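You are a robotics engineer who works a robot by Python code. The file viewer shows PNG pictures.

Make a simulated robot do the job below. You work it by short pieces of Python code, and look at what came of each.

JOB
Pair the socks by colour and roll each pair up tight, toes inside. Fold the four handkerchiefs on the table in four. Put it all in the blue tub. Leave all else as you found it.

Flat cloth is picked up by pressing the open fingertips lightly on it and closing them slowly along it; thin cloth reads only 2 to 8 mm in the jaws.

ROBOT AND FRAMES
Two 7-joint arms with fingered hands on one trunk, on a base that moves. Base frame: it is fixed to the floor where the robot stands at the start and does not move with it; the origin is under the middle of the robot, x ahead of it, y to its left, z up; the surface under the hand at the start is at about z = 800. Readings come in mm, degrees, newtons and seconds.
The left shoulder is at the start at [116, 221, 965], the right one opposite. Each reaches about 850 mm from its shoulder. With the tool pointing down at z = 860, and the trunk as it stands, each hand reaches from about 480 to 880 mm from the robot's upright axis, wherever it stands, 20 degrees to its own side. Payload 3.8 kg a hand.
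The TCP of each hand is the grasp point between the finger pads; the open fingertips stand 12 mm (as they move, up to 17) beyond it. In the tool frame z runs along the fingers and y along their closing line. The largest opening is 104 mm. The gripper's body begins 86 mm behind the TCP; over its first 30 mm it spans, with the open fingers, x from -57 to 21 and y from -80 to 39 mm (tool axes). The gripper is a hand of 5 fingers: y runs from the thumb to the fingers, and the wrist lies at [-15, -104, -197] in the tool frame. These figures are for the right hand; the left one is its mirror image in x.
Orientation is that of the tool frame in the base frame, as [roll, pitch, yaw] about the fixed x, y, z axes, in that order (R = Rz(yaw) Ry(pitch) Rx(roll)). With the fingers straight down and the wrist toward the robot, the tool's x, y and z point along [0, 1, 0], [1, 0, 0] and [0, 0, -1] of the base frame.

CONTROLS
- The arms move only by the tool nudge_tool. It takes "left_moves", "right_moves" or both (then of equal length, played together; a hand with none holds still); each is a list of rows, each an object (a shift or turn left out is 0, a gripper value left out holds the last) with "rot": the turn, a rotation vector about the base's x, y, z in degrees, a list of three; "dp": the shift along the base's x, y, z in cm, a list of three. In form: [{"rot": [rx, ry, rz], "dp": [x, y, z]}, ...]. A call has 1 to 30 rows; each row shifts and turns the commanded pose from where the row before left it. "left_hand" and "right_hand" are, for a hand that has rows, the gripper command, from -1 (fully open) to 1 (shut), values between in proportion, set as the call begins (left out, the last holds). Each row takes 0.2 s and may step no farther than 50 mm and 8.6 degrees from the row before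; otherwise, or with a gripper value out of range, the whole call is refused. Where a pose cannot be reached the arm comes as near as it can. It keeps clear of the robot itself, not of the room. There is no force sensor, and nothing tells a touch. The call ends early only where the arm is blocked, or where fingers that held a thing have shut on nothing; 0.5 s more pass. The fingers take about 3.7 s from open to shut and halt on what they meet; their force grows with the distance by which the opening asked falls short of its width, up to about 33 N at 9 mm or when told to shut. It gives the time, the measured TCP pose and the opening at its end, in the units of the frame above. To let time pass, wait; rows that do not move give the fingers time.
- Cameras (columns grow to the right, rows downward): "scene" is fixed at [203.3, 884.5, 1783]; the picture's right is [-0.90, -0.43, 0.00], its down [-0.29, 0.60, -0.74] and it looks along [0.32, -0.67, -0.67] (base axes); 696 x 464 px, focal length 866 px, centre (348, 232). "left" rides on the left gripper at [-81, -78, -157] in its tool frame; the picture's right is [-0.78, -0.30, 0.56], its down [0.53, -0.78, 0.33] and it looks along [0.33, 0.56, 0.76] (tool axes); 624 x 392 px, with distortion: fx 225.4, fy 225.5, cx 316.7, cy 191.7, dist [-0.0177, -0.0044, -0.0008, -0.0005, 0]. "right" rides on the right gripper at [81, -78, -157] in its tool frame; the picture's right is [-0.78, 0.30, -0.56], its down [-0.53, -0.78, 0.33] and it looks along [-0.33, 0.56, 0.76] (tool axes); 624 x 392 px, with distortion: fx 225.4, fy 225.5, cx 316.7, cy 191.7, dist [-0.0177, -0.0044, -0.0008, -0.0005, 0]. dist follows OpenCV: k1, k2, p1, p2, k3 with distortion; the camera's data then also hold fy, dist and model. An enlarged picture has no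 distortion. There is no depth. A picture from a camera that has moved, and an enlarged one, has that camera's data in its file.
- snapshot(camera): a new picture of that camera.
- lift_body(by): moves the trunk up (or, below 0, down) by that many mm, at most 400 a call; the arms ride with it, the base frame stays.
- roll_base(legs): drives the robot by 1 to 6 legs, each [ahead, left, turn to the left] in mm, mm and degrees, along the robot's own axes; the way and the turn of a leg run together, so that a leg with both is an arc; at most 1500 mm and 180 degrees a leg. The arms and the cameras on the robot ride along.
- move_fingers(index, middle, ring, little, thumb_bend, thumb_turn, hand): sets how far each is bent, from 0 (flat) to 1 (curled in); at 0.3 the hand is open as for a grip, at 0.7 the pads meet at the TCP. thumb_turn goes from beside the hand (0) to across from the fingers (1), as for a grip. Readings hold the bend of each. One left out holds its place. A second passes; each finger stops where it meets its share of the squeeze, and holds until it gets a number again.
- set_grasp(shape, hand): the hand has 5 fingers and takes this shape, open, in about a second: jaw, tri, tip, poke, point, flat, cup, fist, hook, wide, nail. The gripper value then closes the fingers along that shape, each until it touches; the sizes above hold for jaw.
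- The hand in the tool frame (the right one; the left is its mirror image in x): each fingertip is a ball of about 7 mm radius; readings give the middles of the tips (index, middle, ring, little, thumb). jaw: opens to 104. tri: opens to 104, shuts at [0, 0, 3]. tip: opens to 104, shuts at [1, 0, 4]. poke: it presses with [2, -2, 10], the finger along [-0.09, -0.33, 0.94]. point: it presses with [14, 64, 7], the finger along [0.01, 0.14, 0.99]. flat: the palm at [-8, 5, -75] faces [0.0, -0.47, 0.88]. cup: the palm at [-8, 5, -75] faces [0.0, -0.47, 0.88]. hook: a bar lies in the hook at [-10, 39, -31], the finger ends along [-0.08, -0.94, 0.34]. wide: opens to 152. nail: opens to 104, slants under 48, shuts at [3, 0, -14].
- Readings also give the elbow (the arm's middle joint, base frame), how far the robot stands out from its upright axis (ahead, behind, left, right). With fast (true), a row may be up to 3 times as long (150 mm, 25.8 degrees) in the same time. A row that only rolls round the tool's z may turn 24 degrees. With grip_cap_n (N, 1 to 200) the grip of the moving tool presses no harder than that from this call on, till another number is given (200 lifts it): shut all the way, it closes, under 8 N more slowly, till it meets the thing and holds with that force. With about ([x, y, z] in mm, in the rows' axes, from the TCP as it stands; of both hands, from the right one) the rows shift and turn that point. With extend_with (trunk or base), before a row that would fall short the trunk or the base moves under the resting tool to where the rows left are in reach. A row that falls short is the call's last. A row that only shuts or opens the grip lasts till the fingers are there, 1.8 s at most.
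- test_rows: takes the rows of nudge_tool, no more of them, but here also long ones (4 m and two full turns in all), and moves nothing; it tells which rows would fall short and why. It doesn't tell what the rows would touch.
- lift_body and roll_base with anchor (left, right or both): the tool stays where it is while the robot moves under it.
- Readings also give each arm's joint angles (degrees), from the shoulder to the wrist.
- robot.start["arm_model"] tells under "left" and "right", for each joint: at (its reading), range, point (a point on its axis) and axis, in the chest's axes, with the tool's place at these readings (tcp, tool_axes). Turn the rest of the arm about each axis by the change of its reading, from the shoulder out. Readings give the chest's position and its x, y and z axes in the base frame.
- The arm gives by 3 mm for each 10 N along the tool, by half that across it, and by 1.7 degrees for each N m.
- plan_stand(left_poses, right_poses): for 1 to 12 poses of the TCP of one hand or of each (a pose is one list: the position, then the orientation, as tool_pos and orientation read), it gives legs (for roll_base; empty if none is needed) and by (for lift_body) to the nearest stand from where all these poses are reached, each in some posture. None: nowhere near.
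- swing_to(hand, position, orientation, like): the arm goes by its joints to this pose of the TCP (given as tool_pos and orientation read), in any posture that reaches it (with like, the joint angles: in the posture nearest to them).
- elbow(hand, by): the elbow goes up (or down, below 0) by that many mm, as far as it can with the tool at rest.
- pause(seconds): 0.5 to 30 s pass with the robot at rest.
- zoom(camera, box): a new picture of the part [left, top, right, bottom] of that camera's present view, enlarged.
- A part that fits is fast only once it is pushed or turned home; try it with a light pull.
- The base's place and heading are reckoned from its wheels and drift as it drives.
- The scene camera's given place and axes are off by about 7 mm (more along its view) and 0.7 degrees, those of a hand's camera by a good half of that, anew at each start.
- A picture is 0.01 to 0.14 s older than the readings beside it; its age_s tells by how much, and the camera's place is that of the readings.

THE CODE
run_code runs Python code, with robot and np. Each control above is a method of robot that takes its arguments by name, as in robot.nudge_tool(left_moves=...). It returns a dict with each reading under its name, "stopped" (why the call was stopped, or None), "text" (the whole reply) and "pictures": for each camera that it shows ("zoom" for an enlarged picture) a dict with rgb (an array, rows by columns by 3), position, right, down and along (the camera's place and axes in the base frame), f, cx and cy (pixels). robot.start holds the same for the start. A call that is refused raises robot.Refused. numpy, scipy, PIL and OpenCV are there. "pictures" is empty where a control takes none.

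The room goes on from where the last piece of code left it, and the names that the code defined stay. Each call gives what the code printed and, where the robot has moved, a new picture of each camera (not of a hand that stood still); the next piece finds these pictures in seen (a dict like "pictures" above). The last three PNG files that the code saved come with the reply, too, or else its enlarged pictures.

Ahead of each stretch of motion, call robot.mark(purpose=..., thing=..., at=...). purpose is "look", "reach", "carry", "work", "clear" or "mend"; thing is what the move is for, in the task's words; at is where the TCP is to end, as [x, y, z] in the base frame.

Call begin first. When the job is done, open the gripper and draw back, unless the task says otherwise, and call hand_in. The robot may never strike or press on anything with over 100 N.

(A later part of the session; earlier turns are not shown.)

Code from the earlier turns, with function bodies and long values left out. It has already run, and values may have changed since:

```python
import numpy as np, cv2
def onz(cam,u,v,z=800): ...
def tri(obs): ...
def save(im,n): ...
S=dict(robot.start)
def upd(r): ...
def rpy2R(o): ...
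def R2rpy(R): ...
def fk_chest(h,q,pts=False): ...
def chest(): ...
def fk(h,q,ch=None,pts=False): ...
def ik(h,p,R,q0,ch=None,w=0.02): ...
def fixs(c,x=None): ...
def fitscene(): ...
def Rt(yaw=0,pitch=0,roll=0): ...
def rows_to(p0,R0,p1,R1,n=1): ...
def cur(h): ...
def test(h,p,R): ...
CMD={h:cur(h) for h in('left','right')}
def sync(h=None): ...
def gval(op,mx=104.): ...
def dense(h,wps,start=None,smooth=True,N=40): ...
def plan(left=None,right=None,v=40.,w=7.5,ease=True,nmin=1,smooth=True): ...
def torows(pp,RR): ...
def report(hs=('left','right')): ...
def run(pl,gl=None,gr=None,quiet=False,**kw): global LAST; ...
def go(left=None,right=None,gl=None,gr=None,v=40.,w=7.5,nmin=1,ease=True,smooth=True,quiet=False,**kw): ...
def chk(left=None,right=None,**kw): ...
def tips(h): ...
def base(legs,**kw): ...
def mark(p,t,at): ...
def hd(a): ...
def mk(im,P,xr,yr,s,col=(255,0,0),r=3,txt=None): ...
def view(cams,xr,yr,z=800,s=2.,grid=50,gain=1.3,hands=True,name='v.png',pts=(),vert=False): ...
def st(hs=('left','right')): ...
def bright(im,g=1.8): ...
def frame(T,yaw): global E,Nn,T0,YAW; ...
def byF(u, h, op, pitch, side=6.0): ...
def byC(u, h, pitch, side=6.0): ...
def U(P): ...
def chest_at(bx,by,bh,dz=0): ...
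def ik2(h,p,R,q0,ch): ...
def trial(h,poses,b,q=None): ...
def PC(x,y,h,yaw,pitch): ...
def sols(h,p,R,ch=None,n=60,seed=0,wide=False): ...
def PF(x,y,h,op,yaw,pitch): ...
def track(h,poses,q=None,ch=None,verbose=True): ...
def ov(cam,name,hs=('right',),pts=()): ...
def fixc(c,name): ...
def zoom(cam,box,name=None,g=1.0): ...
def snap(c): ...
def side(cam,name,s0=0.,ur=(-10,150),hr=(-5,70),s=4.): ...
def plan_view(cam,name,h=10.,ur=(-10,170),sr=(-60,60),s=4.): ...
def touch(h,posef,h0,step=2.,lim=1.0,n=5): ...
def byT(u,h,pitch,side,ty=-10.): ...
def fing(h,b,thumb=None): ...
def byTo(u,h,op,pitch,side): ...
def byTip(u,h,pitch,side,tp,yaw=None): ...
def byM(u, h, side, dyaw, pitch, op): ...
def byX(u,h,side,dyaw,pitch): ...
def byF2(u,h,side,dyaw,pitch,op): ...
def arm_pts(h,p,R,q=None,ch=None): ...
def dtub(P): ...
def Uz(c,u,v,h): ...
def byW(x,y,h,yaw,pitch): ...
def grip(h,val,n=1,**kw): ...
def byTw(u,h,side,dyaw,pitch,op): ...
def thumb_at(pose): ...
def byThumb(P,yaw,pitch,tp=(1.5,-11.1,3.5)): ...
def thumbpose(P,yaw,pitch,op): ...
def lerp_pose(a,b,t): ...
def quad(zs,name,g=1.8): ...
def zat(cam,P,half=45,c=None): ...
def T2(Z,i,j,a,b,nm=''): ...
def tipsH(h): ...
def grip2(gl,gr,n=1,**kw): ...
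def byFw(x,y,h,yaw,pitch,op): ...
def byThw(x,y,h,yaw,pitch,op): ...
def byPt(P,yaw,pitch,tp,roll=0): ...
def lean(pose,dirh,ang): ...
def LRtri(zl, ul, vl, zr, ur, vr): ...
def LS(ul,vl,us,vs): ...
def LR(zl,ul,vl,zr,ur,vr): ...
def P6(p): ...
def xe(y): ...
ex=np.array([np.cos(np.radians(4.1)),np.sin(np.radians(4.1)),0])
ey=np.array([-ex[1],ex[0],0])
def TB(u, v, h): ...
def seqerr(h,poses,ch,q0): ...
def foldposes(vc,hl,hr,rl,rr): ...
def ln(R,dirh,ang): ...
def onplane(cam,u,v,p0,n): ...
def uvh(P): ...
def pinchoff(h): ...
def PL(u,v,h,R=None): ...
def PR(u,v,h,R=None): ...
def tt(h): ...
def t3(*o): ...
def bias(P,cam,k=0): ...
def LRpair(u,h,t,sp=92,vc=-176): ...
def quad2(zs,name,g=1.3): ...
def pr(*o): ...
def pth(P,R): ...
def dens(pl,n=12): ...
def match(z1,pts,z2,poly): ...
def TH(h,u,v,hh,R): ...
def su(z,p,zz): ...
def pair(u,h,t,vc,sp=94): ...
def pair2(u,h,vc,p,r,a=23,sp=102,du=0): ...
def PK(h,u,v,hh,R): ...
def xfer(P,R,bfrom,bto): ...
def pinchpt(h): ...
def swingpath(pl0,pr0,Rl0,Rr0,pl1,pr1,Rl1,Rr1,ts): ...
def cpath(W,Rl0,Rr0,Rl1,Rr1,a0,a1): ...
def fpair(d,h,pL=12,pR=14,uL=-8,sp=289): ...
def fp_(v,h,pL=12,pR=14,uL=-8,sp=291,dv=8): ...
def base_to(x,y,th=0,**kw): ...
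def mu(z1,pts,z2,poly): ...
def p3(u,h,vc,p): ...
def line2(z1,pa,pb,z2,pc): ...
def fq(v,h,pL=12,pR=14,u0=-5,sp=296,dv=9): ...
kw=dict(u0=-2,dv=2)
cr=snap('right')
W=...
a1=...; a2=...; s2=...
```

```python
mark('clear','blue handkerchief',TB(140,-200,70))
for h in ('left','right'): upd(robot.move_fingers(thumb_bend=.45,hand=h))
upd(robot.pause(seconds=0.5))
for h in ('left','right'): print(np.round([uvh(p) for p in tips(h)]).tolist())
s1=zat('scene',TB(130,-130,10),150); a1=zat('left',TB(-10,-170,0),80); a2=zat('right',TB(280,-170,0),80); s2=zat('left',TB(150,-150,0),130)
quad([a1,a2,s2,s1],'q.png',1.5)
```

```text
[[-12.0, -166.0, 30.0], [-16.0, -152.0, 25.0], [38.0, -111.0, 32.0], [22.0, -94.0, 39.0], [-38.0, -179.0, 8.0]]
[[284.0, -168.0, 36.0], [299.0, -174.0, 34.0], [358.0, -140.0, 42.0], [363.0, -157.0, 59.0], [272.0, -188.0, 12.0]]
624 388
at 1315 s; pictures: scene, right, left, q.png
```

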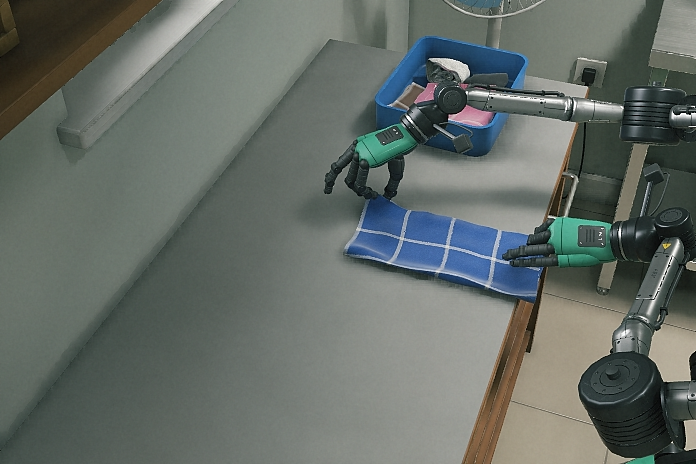

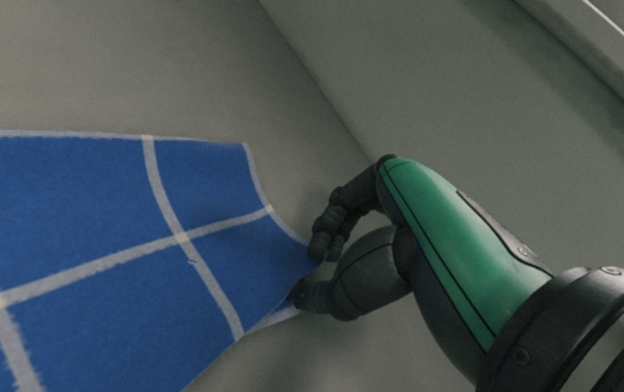

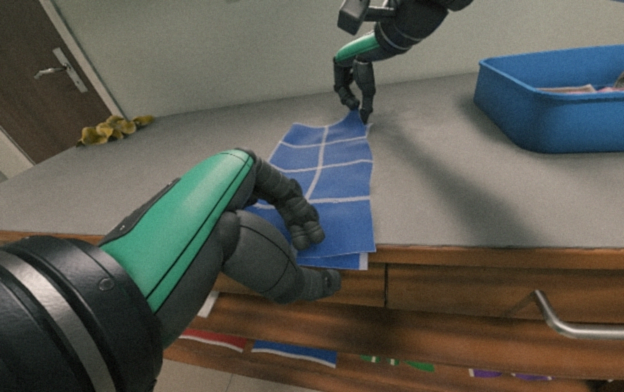

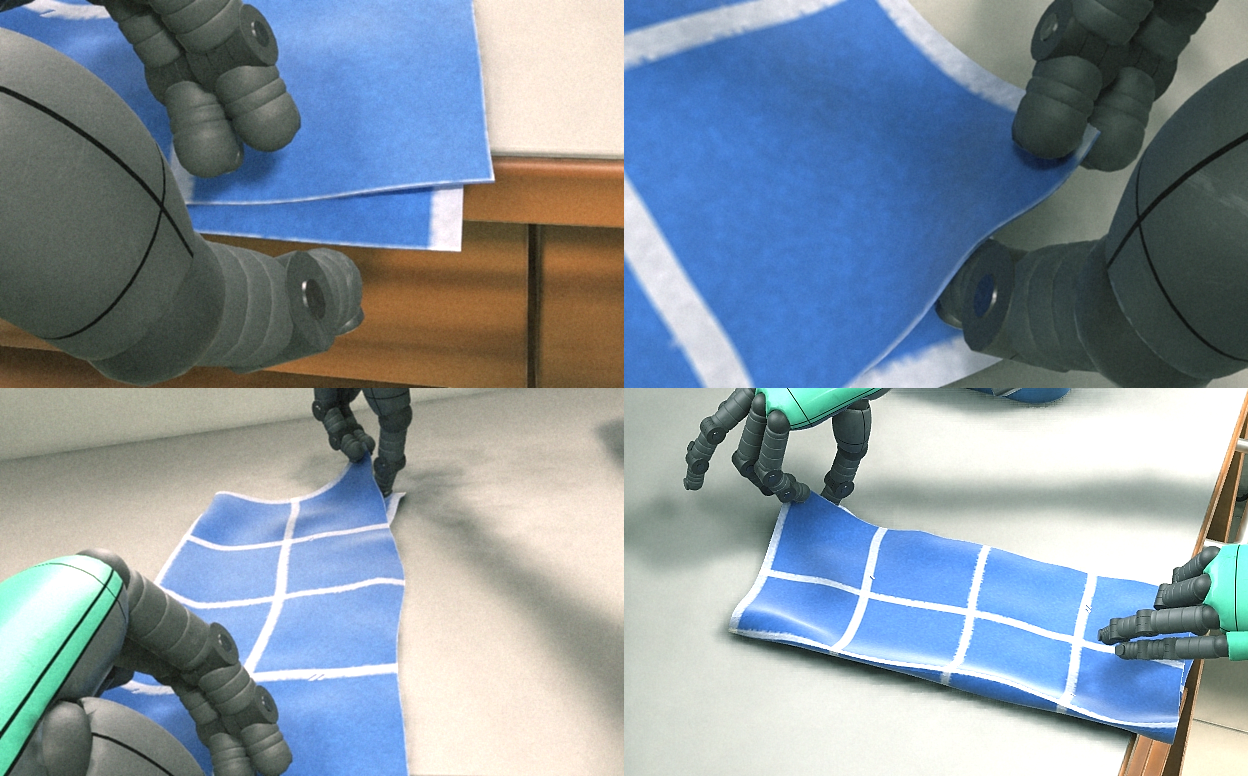

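```python
Pl,Rl=CMD['left']; Pr,Rr=CMD['right']
go(left=[(Pl-3*ex+[0,0,12.],Rl)],right=[(Pr-6*ey+[0,0,12.],Rr)],v=8,quiet=True)
for h in ('left','right'): upd(robot.set_grasp(shape='jaw',hand=h))
s2=zat('left',TB(280,-180,10),45); a2=zat('right',TB(280,-180,10),80)
quad([s2,a2],'q.png',1.5)
for h in ('left','right'): print(np.round([uvh(p) for p in tips(h)]).tolist())
```

```text
624 388
[[40.0, -144.0, 55.0], [40.0, -127.0, 49.0], [34.0, -112.0, 44.0], [18.0, -97.0, 49.0], [-58.0, -186.0, 16.0]]
[[332.0, -124.0, 50.0], [345.0, -136.0, 50.0], [355.0, -150.0, 54.0], [360.0, -164.0, 69.0], [261.0, -205.0, 20.0]]
at 1318 s; pictures: scene, right, left, q.png
```

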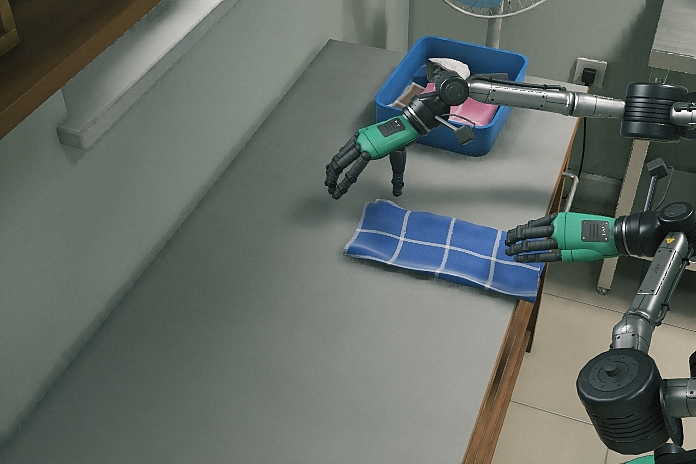

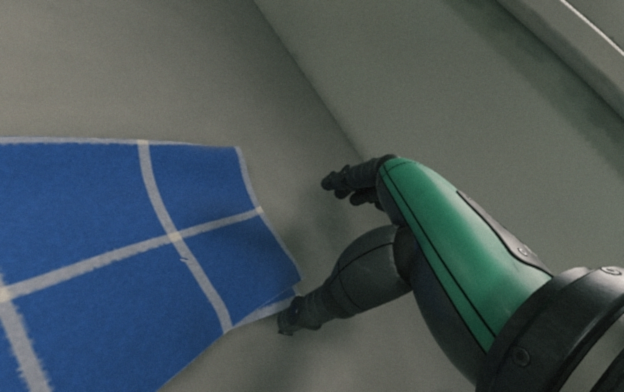

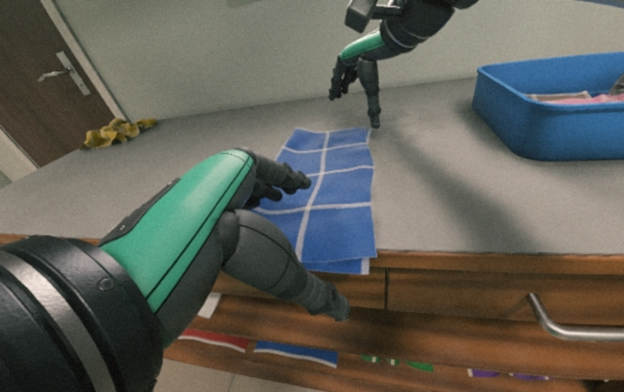

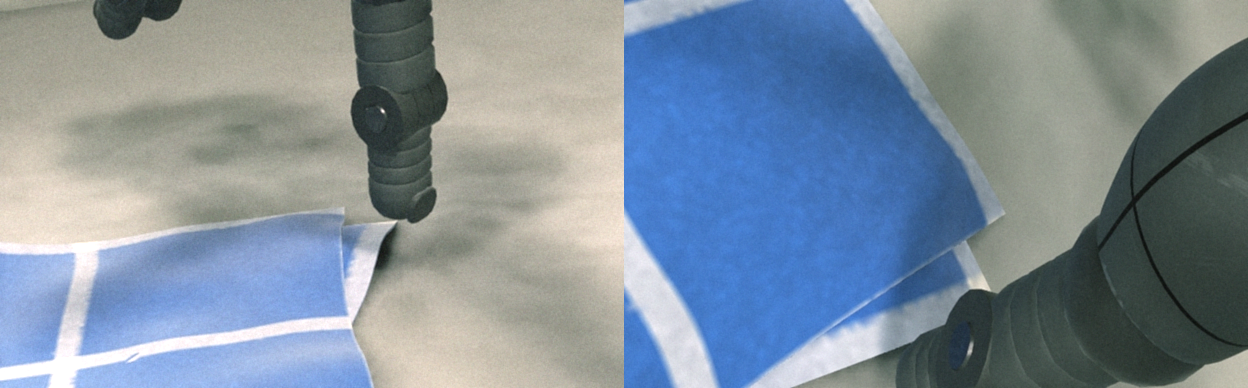

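```python
mark('reach','blue handkerchief',TB(-40,-130,-22))
for h in ('left','right'): upd(robot.move_fingers(thumb_bend=.62,thumb_turn=1.0,hand=h))
THO={'left':np.array([0.,-18.5,2.7]),'right':np.array([0.,-18.5,2.9])}
RL3=Rt(-19,46,0); RR3=Rt(27,46,0)
Pl,Rl=CMD['left']; Pr,Rr=CMD['right']
L=[(Pl-12*ex+8*ey+[0,0,22.],Rt(22,26,-24)),TH('left',-36,-112,55,Rt(-2,38,-8))]
R=[(Pr-25*ex-8*ey+[0,0,36.],Rr),TH('right',95,-205,80,Rt(36,34,0))]
if chk(L,R,v=32):
    go(left=L,right=R,v=[22,34],quiet=True)
    base_to(-62,-142,2,anchor='both'); sync('left'); sync('right')
    for h in ('left','right'): print(np.round(tt(h)[4],1),S[h+'_bend'])
    zl0=zat('left',TB(-10,-130,0),110); a2=zat('scene',TB(130,-130,10),150)
    quad([zl0,a2],'q.png',1.5)
```

```text
8 rows: every row is in reach
left fingertips at the last pose, as now bent (base frame): [[415.0, -121.0, 896.0], [421.0, -105.0, 898.0], [420.0, -87.0, 899.0], [407.0, -69.0, 908.0], [358.0, -113.0, 852.0]]
right fingertips at the last pose, as now bent (base frame): [[543.0, -154.0, 920.0], [554.0, -167.0, 920.0], [563.0, -182.0, 924.0], [562.0, -201.0, 939.0], [494.0, -198.0, 875.0]]
base [-64.9, -143.7, 2.5] None
[  0.6 -17.7   3.2] [0.32, 0.3, 0.3, 0.31, 0.47, 1.0]
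[ -0.1 -18.1   3.7] [0.3, 0.3, 0.3, 0.29, 0.62, 1.0]
624 388
at 1327 s; pictures: scene, right, left, q.png
```

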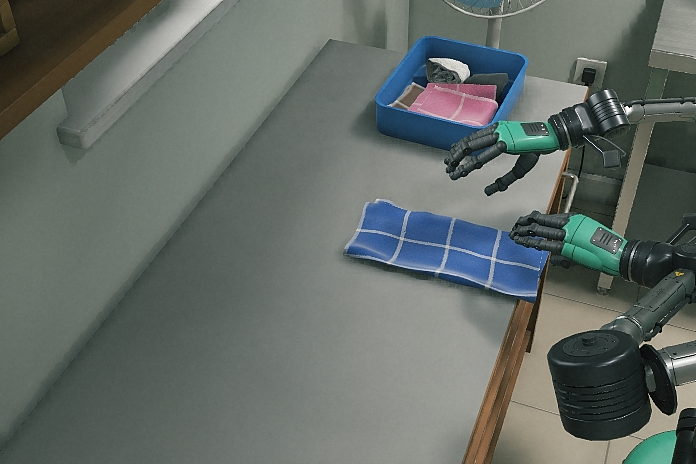

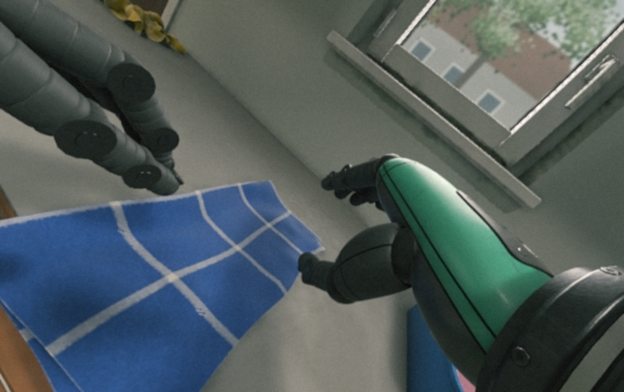

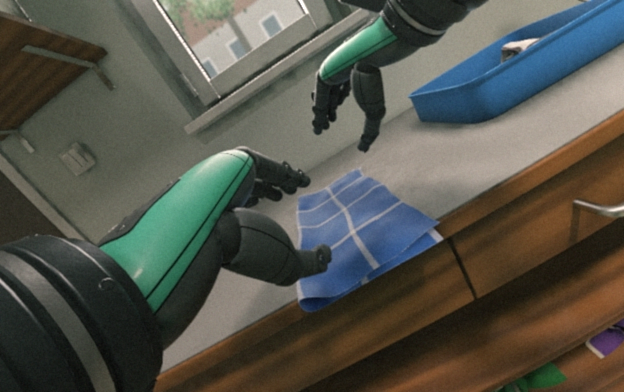

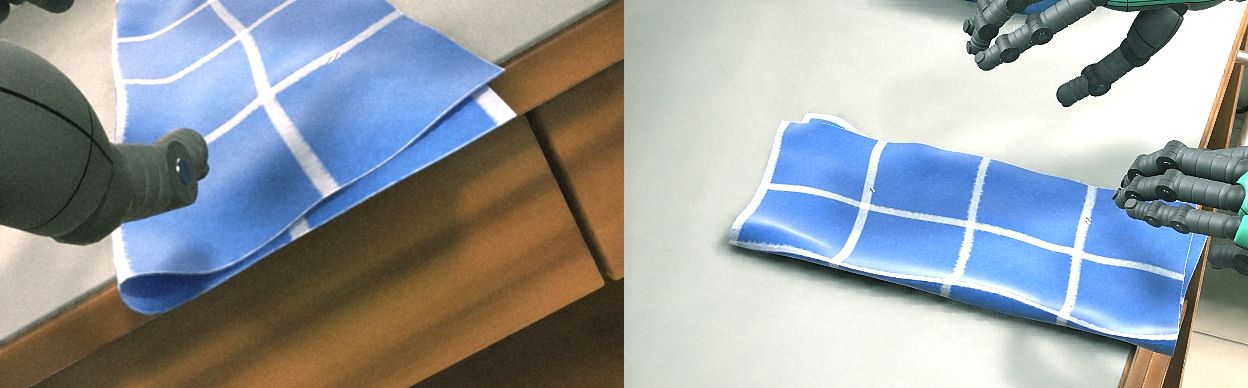

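```python
print('loop',su(zl0,(122,295),800),'bot corner',su(zl0,(515,117),792),'top corner',su(zl0,(504,70),797),'bot edge',su(zl0,(200,292),792),'rim',su(zl0,(5,340),794),su(zl0,(620,8),794))
THO={h:tt(h)[4] for h in ('left','right')}
L=[TH('left',-45,-92,34,Rt(-13,42,-3)),TH('left',-52,-76,8,Rt(-18,45,-1)),TH('left',-52,-70,-24,RL3)]
R=[TH('right',20,-200,62,Rt(31,39,0)),TH('right',-42,-184,24,Rt(28,45,0)),TH('right',-48,-176,-24,RR3)]
if chk(L,R,v=22):
    go(left=L,right=R,v=[24,24,16])
    for h in ('left','right'): print(np.round(tt(h)[4],1), S[h+'_bend'])
    a1=zat('left',TB(-10,-130,0),110); a2=zat('right',TB(-10,-125,0),110)
    quad([a1,a2,zl0],'q.png',1.6)
```

```text
loop [-15. -52.   3.] bot corner [ -20. -202.   -5.] top corner [  -3. -210.    0.] bot edge [-23. -80.  -5.] rim [ 2.  9. -3.] [   0. -255.   -3.]
11 rows: every row is in reach
left fingertips at the last pose, as now bent (base frame): [[385.0, -96.0, 825.0], [392.0, -81.0, 827.0], [395.0, -64.0, 830.0], [386.0, -45.0, 841.0], [338.0, -74.0, 773.0]]
right fingertips at the last pose, as now bent (base frame): [[393.0, -150.0, 828.0], [402.0, -164.0, 828.0], [408.0, -180.0, 831.0], [402.0, -200.0, 843.0], [349.0, -179.0, 773.0]]
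left: tcp [346.8 -77.3 787.6] err [-0.8  0.2 -0.4] rot [0.1 0.3 0.2] open 60.1 elbow [ 160.  298. 1002.] q [  76   51 -124  132  -50  -75  112]
right: tcp [ 358.8 -174.8  788.1] err [ 0.   0.  -0.5] rot [-0.1 -0.   0. ] open 61.6 elbow [ -81. -494.  856.] q [-16  28 -26 131 -39 -17  50]
[  0.6 -17.7   3.2] [0.31, 0.3, 0.3, 0.31, 0.47, 1.0]
[ -0.1 -18.1   3.7] [0.3, 0.3, 0.3, 0.29, 0.62, 1.0]
624 388
at 1330 s; pictures: scene, right, left, q.png
```

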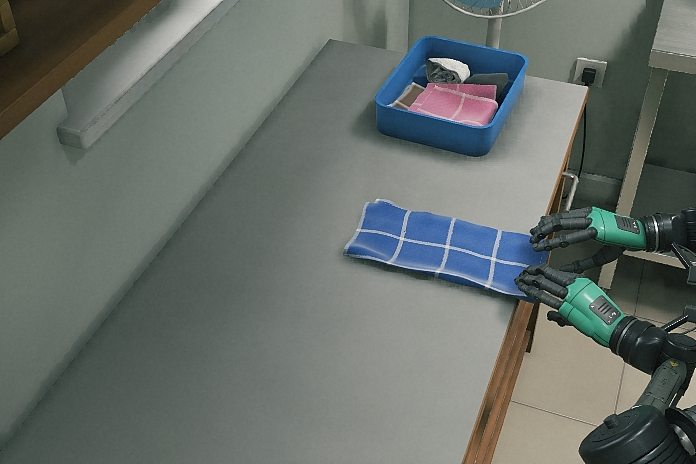

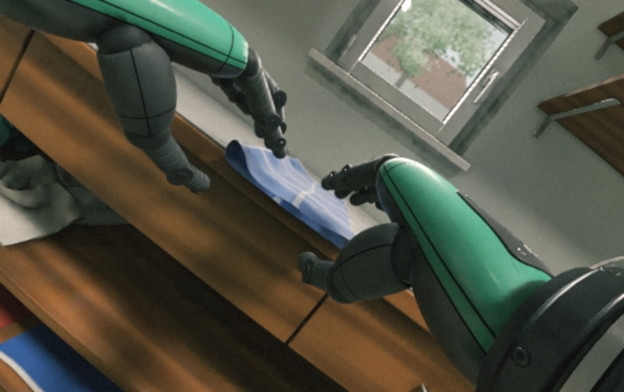

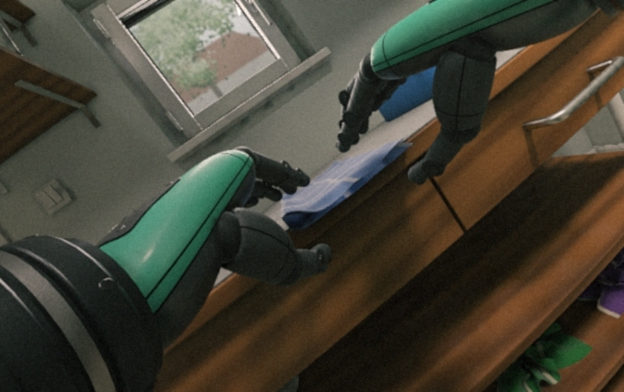

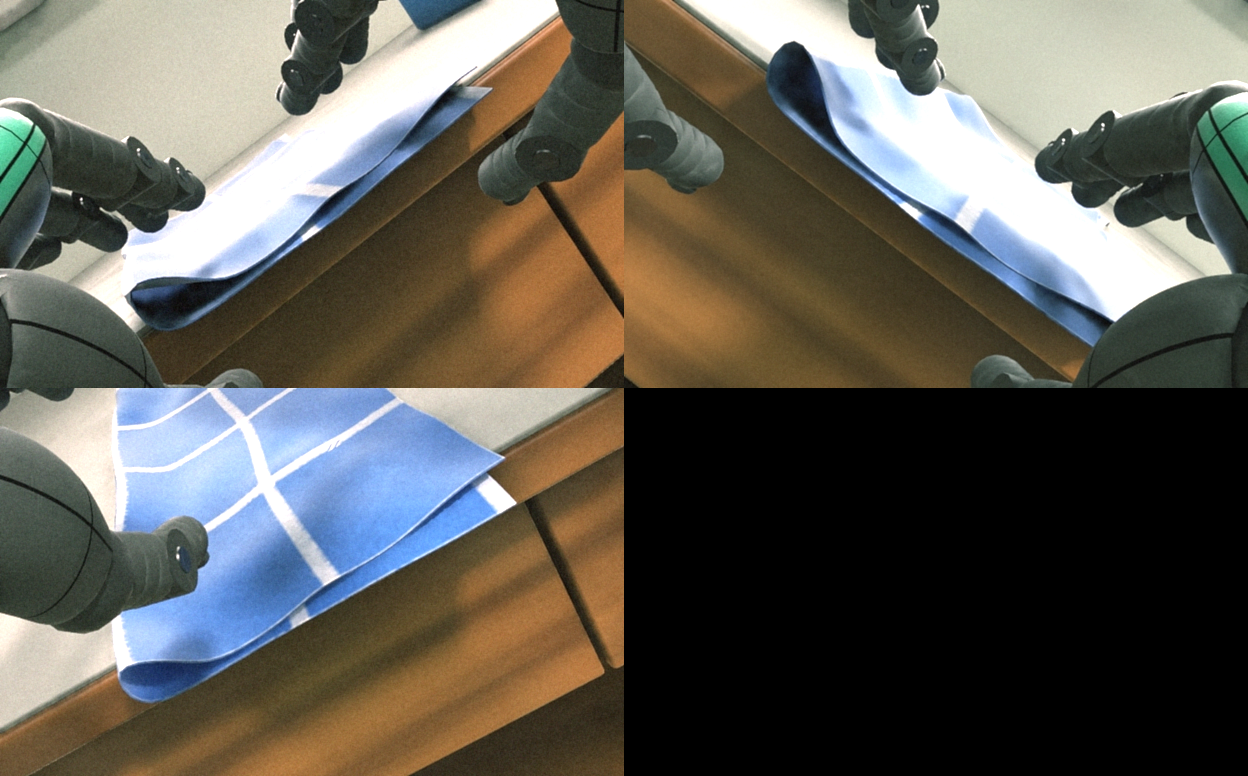

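```python
print('bot corner',t3((zl0,515,117),(a1,492,88)),'top corner',t3((zl0,504,70),(a1,476,67)),'top stripe',t3((zl0,333,194),(a1,333,193)),'bot stripe',t3((zl0,298,236),(a1,306,239)))
print('bottom edge',mu(a1,[(160,330),(200,315),(240,290),(400,168),(445,130)],zl0,[(130,308),(150,314),(200,292),(298,236),(400,180),(515,117)]))
print('top edge',mu(a1,[(160,280),(200,279),(245,268),(390,153),(425,112)],zl0,[(125,280),(160,274),(210,272),(260,245),(333,194),(400,152),(450,108),(504,70)]))
print('band low',line2(zl0,(62,385),(620,62),a1,(210,370)),line2(zl0,(62,385),(620,62),a1,(480,150)),'top',line2(zl0,(5,345),(620,12),a1,(530,42)))
```

```text
bot corner (array([ -17.3, -202.9,   -7.5]), np.float64(0.5)) top corner (array([  -2. , -210.9,   -1. ]), np.float64(0.4)) top stripe (array([ -12.7, -136.5,   -3.3]), np.float64(0.3)) bot stripe (array([ -15.8, -118.3,   -9.6]), np.float64(0.1))
bottom edge [([-24.0, -60.0, -1.0], 0.1), ([-20.0, -74.0, -7.0], 0.2), ([-19.0, -89.0, -8.0], 0.4), ([-15.0, -160.0, -10.0], 0.7), ([-15.0, -182.0, -10.0], 0.2)]
top edge [([-24.0, -70.0, 12.0], 0.1), ([-22.0, -80.0, 4.0], 0.1), ([-17.0, -95.0, -4.0], 0.1), ([-9.0, -162.0, -5.0], 0.4), ([-5.0, -184.0, -2.0], 0.0)]
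band low [ -2.  -62.4 -29.6] [   4.7 -197.6  -29.6] top [   4.6 -238.7   -7.8]
at 1330 s; pictures: none, as the robot has not moved
```

```python
import time,inspect
report()
for h in ('left','right'): print(h, [uvh(p).tolist() for p in tips(h)])
cl=snap('left'); cr=snap('right'); cs=snap('scene')
zl=zat('left',TB(-15,-90,-8),70); zr=zat('right',TB(-15,-170,-8),70)
quad([cl,cr],'a.png',1.5); quad([zl,zr],'b.png',1.6); save(cs['rgb'],'c.png')
```

```text
left: tcp [346.8 -77.3 787.6] err [-0.8  0.2 -0.4] rot [0.1 0.3 0.2] open 60.1 elbow [ 160.  298. 1002.] q [  76   51 -124  132  -50  -75  112]
right: tcp [ 358.8 -174.8  788.1] err [ 0.   0.  -0.5] rot [-0.1 -0.   0. ] open 61.6 elbow [ -81. -494.  856.] q [-16  28 -26 131 -39 -17  50]
left [[-7.5, -95.7, 29.8], [0.6, -81.3, 30.2], [4.9, -64.7, 33.1], [-3.4, -44.5, 44.1], [-52.9, -69.7, -24.3]]
right [[-2.6, -150.4, 30.8], [5.6, -165.7, 31.1], [10.3, -181.9, 34.0], [2.2, -201.5, 46.5], [-47.9, -176.0, -24.5]]
624 392
624 388
at 1330 s; pictures: a.png, b.png, c.png
```

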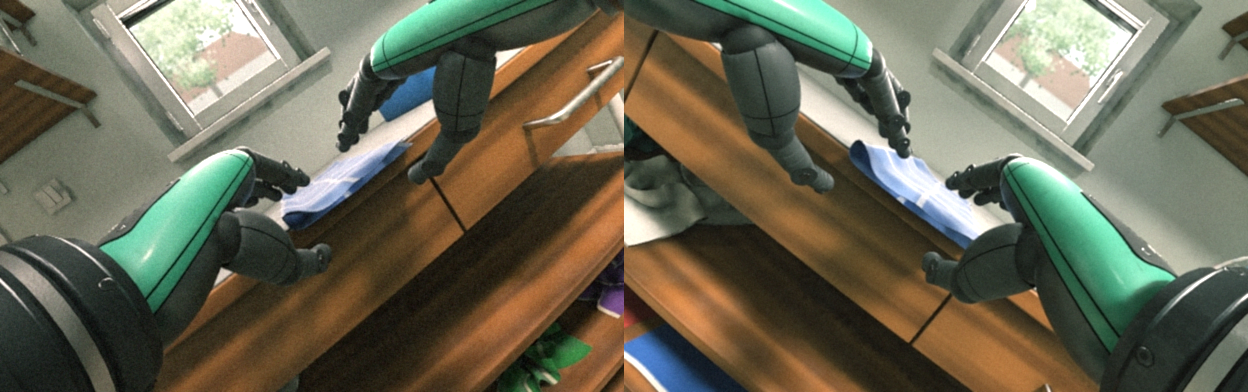

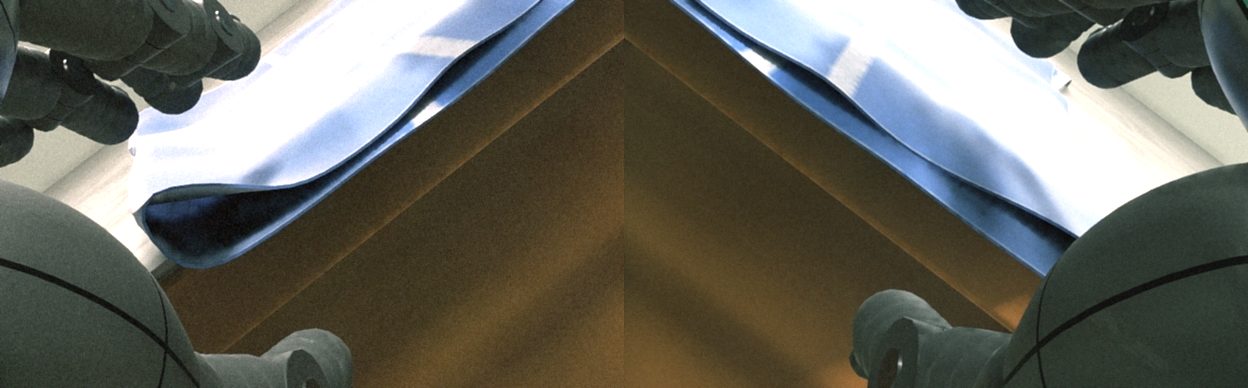

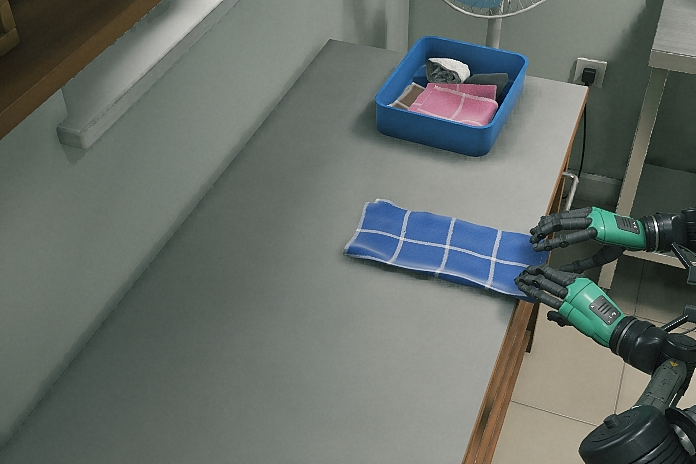

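```python
L=[TH('left',-24,-73,-26,RL3),TH('left',-12.5,-74,-22,RL3),TH('left',-11.5,-74,-8,RL3),TH('left',-11,-74,4,RL3),TH('left',-6,-74,8,RL3)]
R=[TH('right',-20,-172,-26,RR3),TH('right',-8,-170,-22,RR3),TH('right',-7,-170,-8,RR3),TH('right',-6.5,-170,4,RR3),TH('right',-1,-170,8,RR3)]
if chk(L,R,v=14):
    mark('reach','blue handkerchief, folded end',L[-1][0])
    go(L,R,v=14)
for h in ('left','right'): print(h, [uvh(p).tolist() for p in tips(h)])
zl=zat('left',TB(-5,-80,12),70); zr=zat('right',TB(0,-165,12),70)
zl2=zat('left',TB(0,-170,12),45); zr2=zat('right',TB(-5,-74,12),45)
quad([zl,zr,zl2,zr2],'b.png',1.3)
```

```text
7 rows: every row is in reach
left fingertips at the last pose, as now bent (base frame): [[431.0, -97.0, 859.0], [439.0, -82.0, 859.0], [441.0, -65.0, 862.0], [432.0, -46.0, 872.0], [384.0, -75.0, 805.0]]
right fingertips at the last pose, as now bent (base frame): [[440.0, -140.0, 860.0], [449.0, -155.0, 860.0], [455.0, -171.0, 863.0], [448.0, -191.0, 875.0], [396.0, -170.0, 805.0]]
left: tcp [393.5 -77.8 819.6] err [-0.3  0.4 -0.4] rot [0.1 0.4 0.3] open 60.1 elbow [ 168.  301. 1025.] q [  83   52 -119  132  -41  -69  111]
right: tcp [ 404.9 -164.7  820. ] err [-0.3  0.8 -0.6] rot [-0.1 -0.   0.1] open 61.6 elbow [ -12. -506.  847.] q [ -1  32 -32 130 -28 -26  47]
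left [[39.1, -99.5, 61.7], [47.2, -85.1, 62.2], [51.5, -68.5, 65.0], [43.2, -48.3, 76.0], [-6.4, -73.5, 7.7]]
right [[44.0, -143.6, 62.7], [52.3, -158.8, 63.0], [57.0, -175.0, 65.9], [49.0, -194.7, 78.4], [-1.2, -169.2, 7.4]]
624 388
at 1332 s; pictures: scene, right, left, b.png
```

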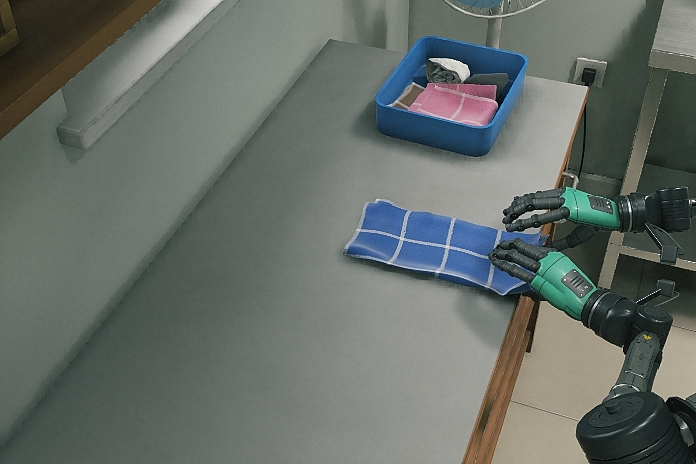

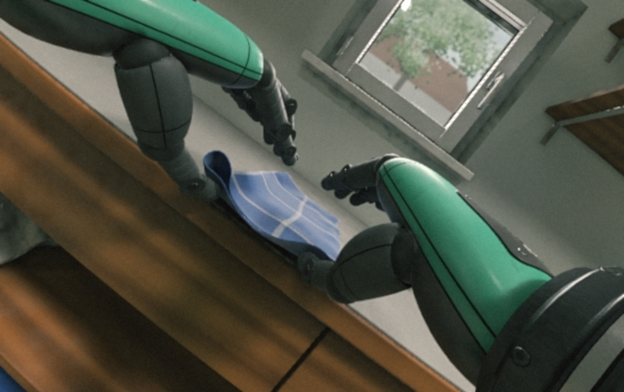

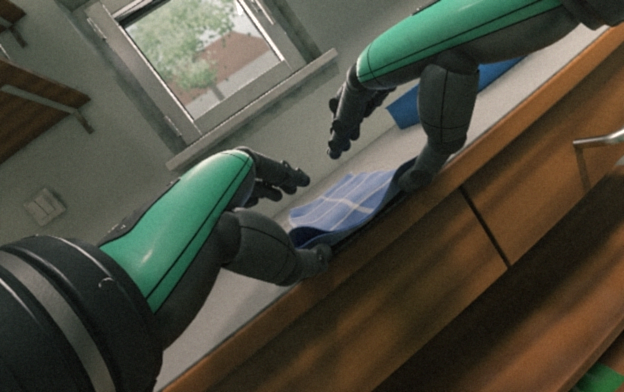

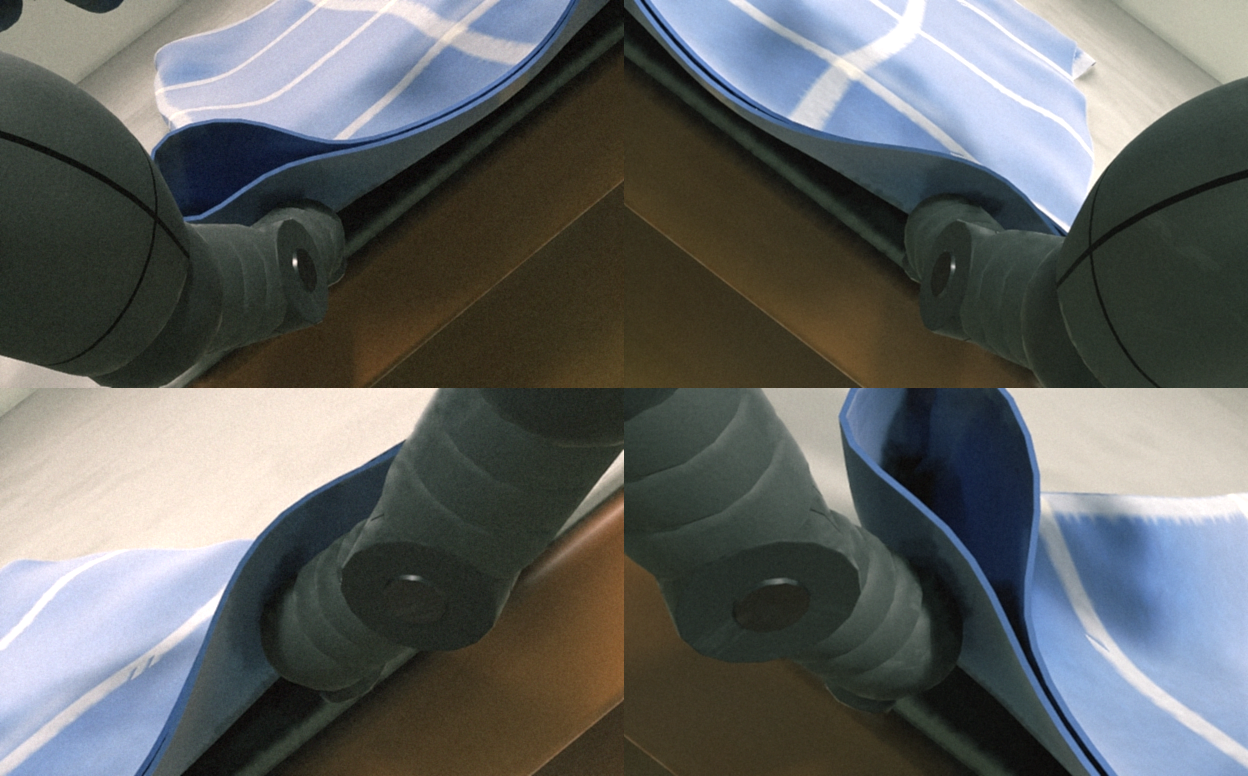

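```python
for h in ('right','left'):
    upd(robot.move_fingers(hand=h,index=.76,middle=.76,thumb_bend=.71))
upd(robot.pause(seconds=1.4))
report()
for h in ('left','right'): print(h, [uvh(p).tolist() for p in tips(h)])
zl=zat('left',TB(0,-80,14),70); zr=zat('right',TB(5,-165,14),70)
zl2=zat('left',TB(5,-170,16),45); zr2=zat('right',TB(0,-74,16),45)
quad([zl,zr,zl2,zr2],'b.png',1.3)
zs=zat('scene',TB(10,-125,15),60); save(bright(zs['rgb'],1.2),'c.png')
```

```text
left: tcp [393.5 -77.9 819.6] err [-0.3  0.3 -0.4] rot [0.  0.4 0.2] open 2.9 elbow [ 168.  301. 1025.] q [  83   52 -119  132  -41  -69  111]
right: tcp [ 405.  -164.7  820. ] err [-0.2  0.8 -0.6] rot [-0.1 -0.   0.1] open 1.7 elbow [ -12. -506.  847.] q [ -1  32 -32 130 -28 -26  47]
left [[6.1, -86.3, 24.5], [3.6, -67.7, 26.2], [51.5, -68.6, 65.0], [43.2, -48.4, 76.0], [-2.8, -76.7, 12.9]]
right [[11.0, -157.5, 24.5], [8.0, -176.4, 25.9], [57.1, -175.0, 65.9], [49.1, -194.7, 78.4], [3.2, -166.3, 12.6]]
624 388
at 1336 s; pictures: scene, right, left, b.png, c.png
```

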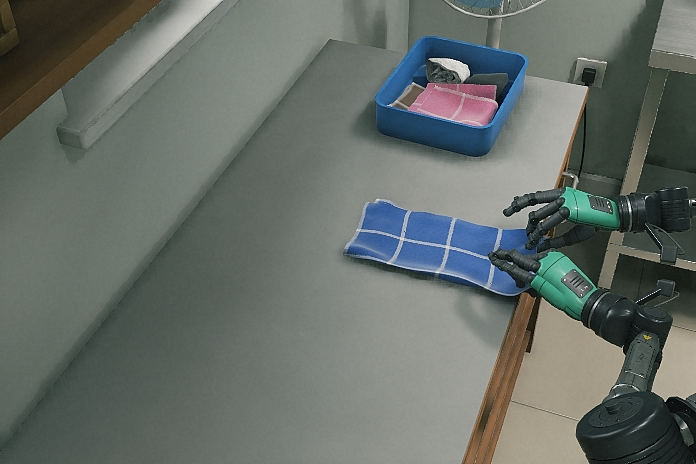

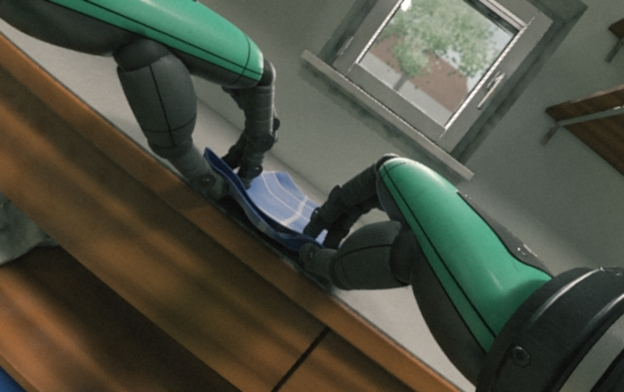

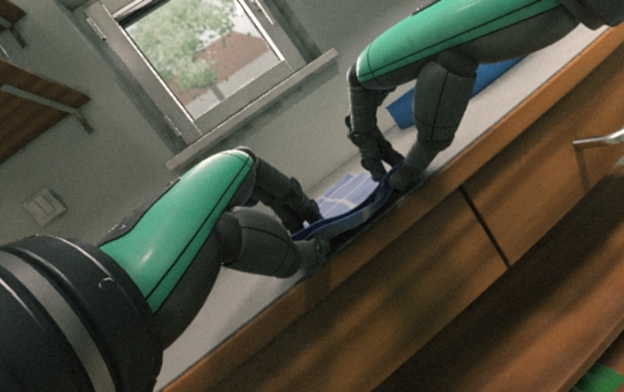

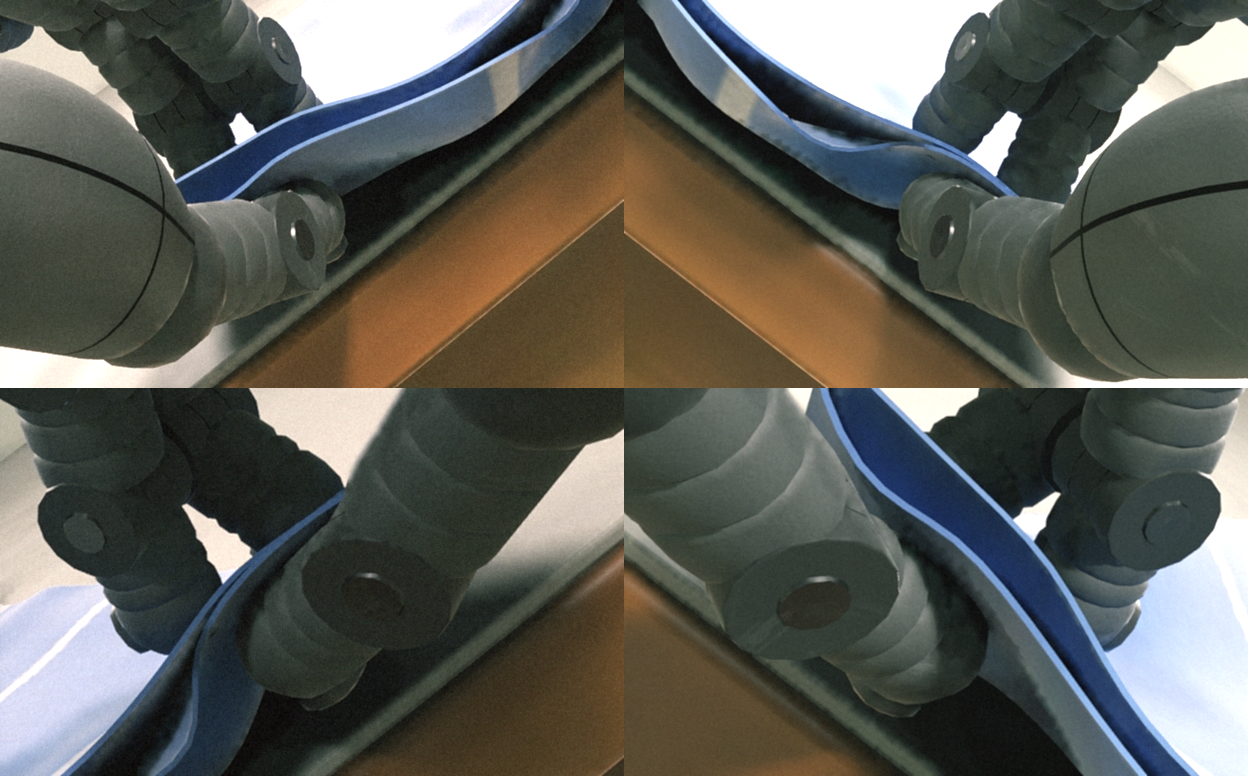

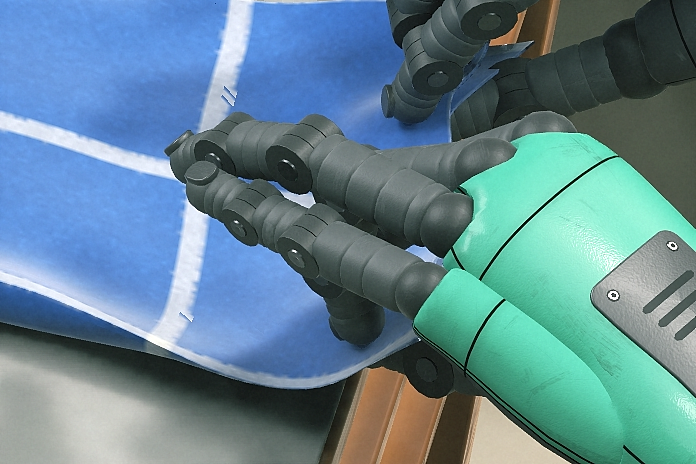

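```python
oL,oR=pinchoff('left'),pinchoff('right')
print(uvh(pinchpt('left')),uvh(pinchpt('right')))
vc=-122
W=[pair2(16,66,vc,44,0,23,82),pair2(70,172,vc,36,2,24,84),pair2(150,255,vc,26,5,25,86),pair2(196,315,vc,18,7,26,87),pair2(198,395,vc,12,8,26,87)]
L=[w[0] for w in W]; R=[w[1] for w in W]
if chk(L,R,v=32):
    mark('carry','blue handkerchief',L[-1][0])
    go(L,R,v=32)
```

```text
[  1.7 -81.5  18.7] [   7.1 -161.9   18.5]
15 rows: every row is in reach
left fingertips at the last pose, as now bent (base frame): [[594.0, -69.0, 1194.0], [594.0, -50.0, 1199.0], [656.0, -57.0, 1203.0], [657.0, -39.0, 1218.0], [581.0, -58.0, 1189.0]]
right fingertips at the last pose, as now bent (base frame): [[600.0, -145.0, 1194.0], [602.0, -163.0, 1198.0], [664.0, -147.0, 1203.0], [668.0, -165.0, 1219.0], [589.0, -157.0, 1189.0]]
left: tcp [ 591.3  -62.1 1195. ] err [-0.3 -0.7  0. ] rot [ 0.2 -0.2  0.1] open 2.6 elbow [ 218.  200. 1244.] q [133  28 -96  67 106 -60  19]
right: tcp [ 598.4 -152.7 1194.2] err [ 0.   1.  -1.3] rot [ 0.  -0.1  0. ] open 1.7 elbow [ 301. -388. 1128.] q [102  11 -34  63  55 -88  11]
at 1340 s; pictures: scene, right, left
```

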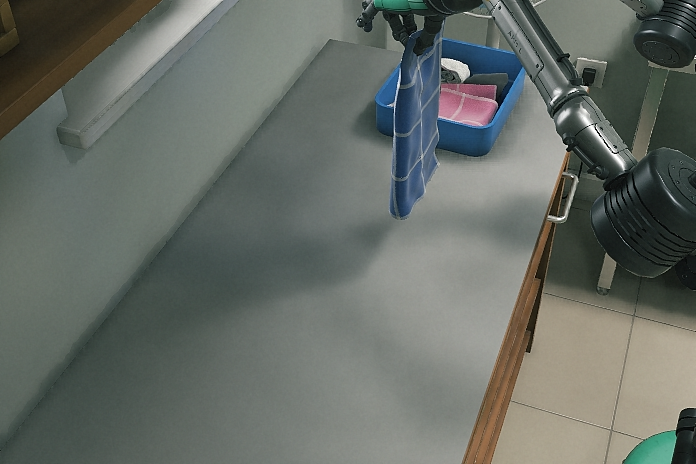

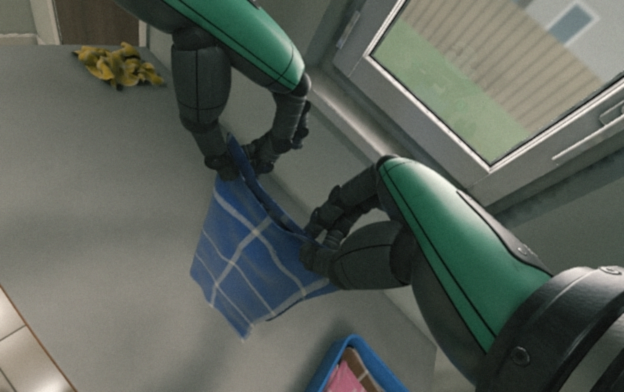

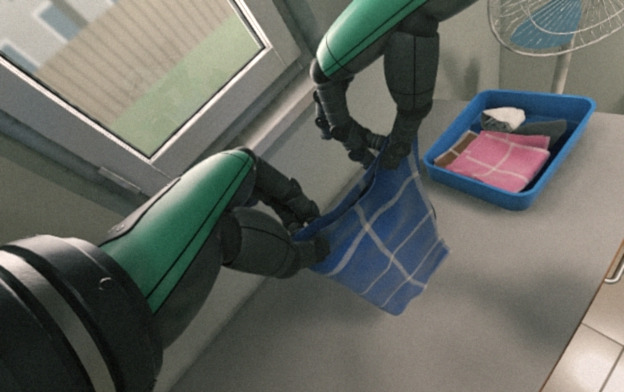

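```python
zl=zoom('left',[350,220,490,330]); zr=zoom('right',[160,250,300,360]); zs=zoom('scene',[350,130,480,230])
quad([zl,zr,zs],'a.png',1.5)
cl=snap('left'); cr=snap('right'); cs=snap('scene')
print(t3((cl,397,316),(cr,190,273)), t3((cl,451,252),(cr,244,339)))
print(t3((cl,397,316),(cs,400,219)), t3((cl,451,252),(cs,438,165)))
```

```text
624 388
(array([206. , -59. ,  45.3]), np.float64(5.1)) (array([ 204.7, -222.8,   44. ]), np.float64(2.6))
(array([192.5, -61.2, 115.6]), np.float64(0.7)) (array([ 181.1, -199.7,  124.9]), np.float64(4.4))
at 1342 s; pictures: a.png
```

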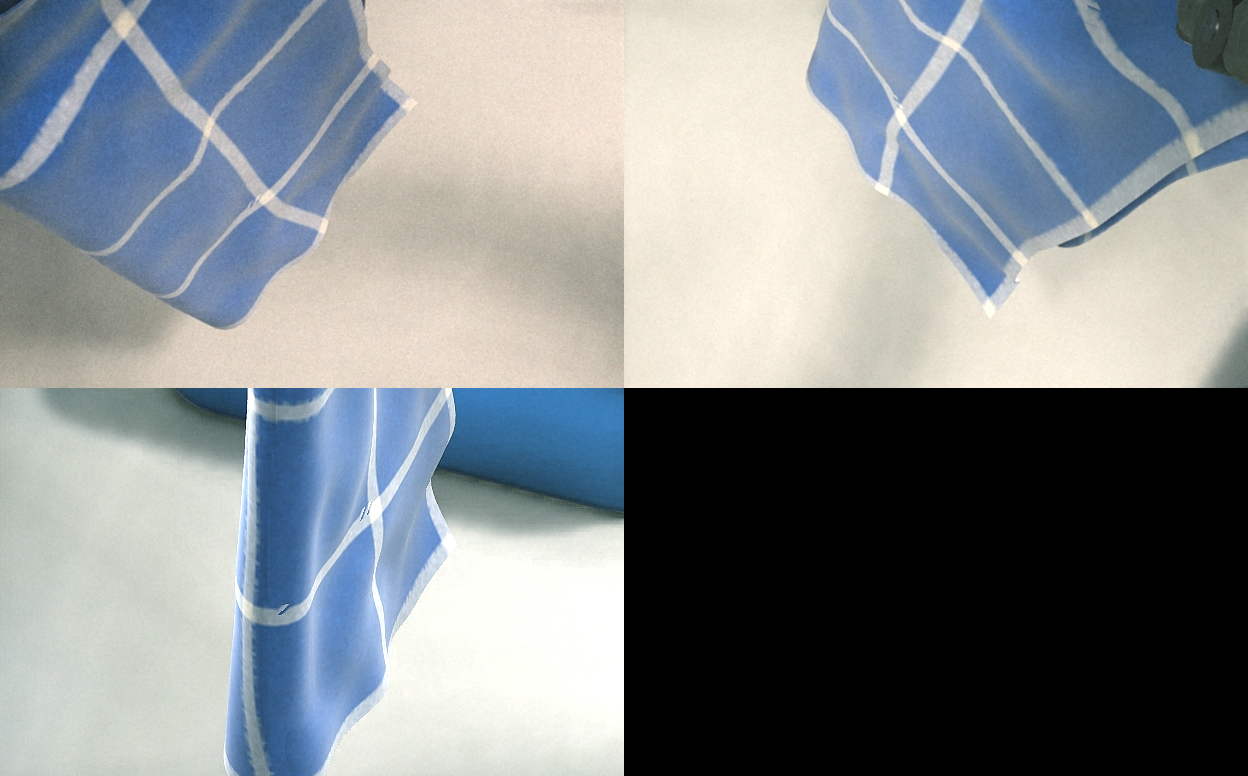

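```python
print(t3((zl,415,102),(zr,366,316)), t3((zl,325,232),(zr,254,190)), t3((zl,264,200),(zr,276,107)))
print(t3((zl,415,102),(zs,457,156)), t3((zr,366,316),(zs,457,156)), t3((zl,325,232),(zs,386,290)),t3((zl,264,200),(zs,375,122)))
print(uvh(zl['position']),uvh(zr['position']))
```

```text
(array([ 202.4, -224.7,   55.7]), np.float64(4.6)) (array([ 198. , -134.9,   54.9]), np.float64(4.1)) (array([ 199.3, -117.8,  158.1]), np.float64(2.7))
(array([ 182.5, -203.8,  125. ]), np.float64(5.4)) (array([ 182.3, -217.7,  113.1]), np.float64(1.5)) (array([ 181.2, -127.1,  122.4]), np.float64(3.2)) (array([ 184.2, -113.4,  202.2]), np.float64(2.9))
[ 73.9 -82.  541.7] [  78.3 -158.4  547.6]
at 1342 s; pictures: none, as the robot has not moved
```

```python
mark('carry','blue handkerchief to the tub',TB(268,-476,400))
base_to(15,-305,0)
sync()
print(S['robot x, y, heading'],uvh(pinchpt('left')),uvh(pinchpt('right')))
def p3(u,h,vc,p): return pair2(u,h,vc,p,8,26,88)
w=p3(275,400,-476,12)
if chk([w[0]],[w[1]],v=28):
    go([w[0]],[w[1]],v=28)
for h in ('left','right'): upd(robot.move_fingers(hand=h,ring=0,little=0))
report()
```

```text
base [10.9, -308.8, -0.1] None
[10.9, -308.8, -0.1] [ 265.2 -274.9  394.5] [ 261.7 -360.4  393.9]
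7 rows: every row is in reach
left fingertips at the last pose, as now bent (base frame): [[696.0, -417.0, 1199.0], [695.0, -398.0, 1204.0], [758.0, -406.0, 1208.0], [759.0, -387.0, 1223.0], [683.0, -407.0, 1194.0]]
right fingertips at the last pose, as now bent (base frame): [[702.0, -495.0, 1199.0], [703.0, -514.0, 1205.0], [766.0, -497.0, 1209.0], [770.0, -515.0, 1225.0], [691.0, -507.0, 1194.0]]
left: tcp [ 693.7 -410.6 1198.8] err [-0.2 -1.2 -1.2] rot [ 0.  0. -0.] open 2.8 elbow [ 332. -137. 1243.] q [131  -4 -95  35 104 -61  22]
right: tcp [ 700.5 -502.8 1200.9] err [-0.2 -0.1  0.4] rot [ 0.1  0.1 -0.3] open 1.7 elbow [ 355. -622. 1146.] q [105  21 -26  50  61 -91 -10]
left: tcp [ 693.8 -410.6 1198.8] err [-0.1 -1.2 -1.2] rot [-0.1  0.  -0. ] open 2.8 elbow [ 332. -136. 1243.] q [131  -4 -95  35 104 -61  22]
right: tcp [ 700.9 -502.9 1200.4] err [ 0.2 -0.2 -0.1] rot [ 0.1  0.1 -0.3] open 1.8 elbow [ 355. -622. 1146.] q [105  21 -26  50  61 -91 -10]
at 1349 s; pictures: scene, right, left
```

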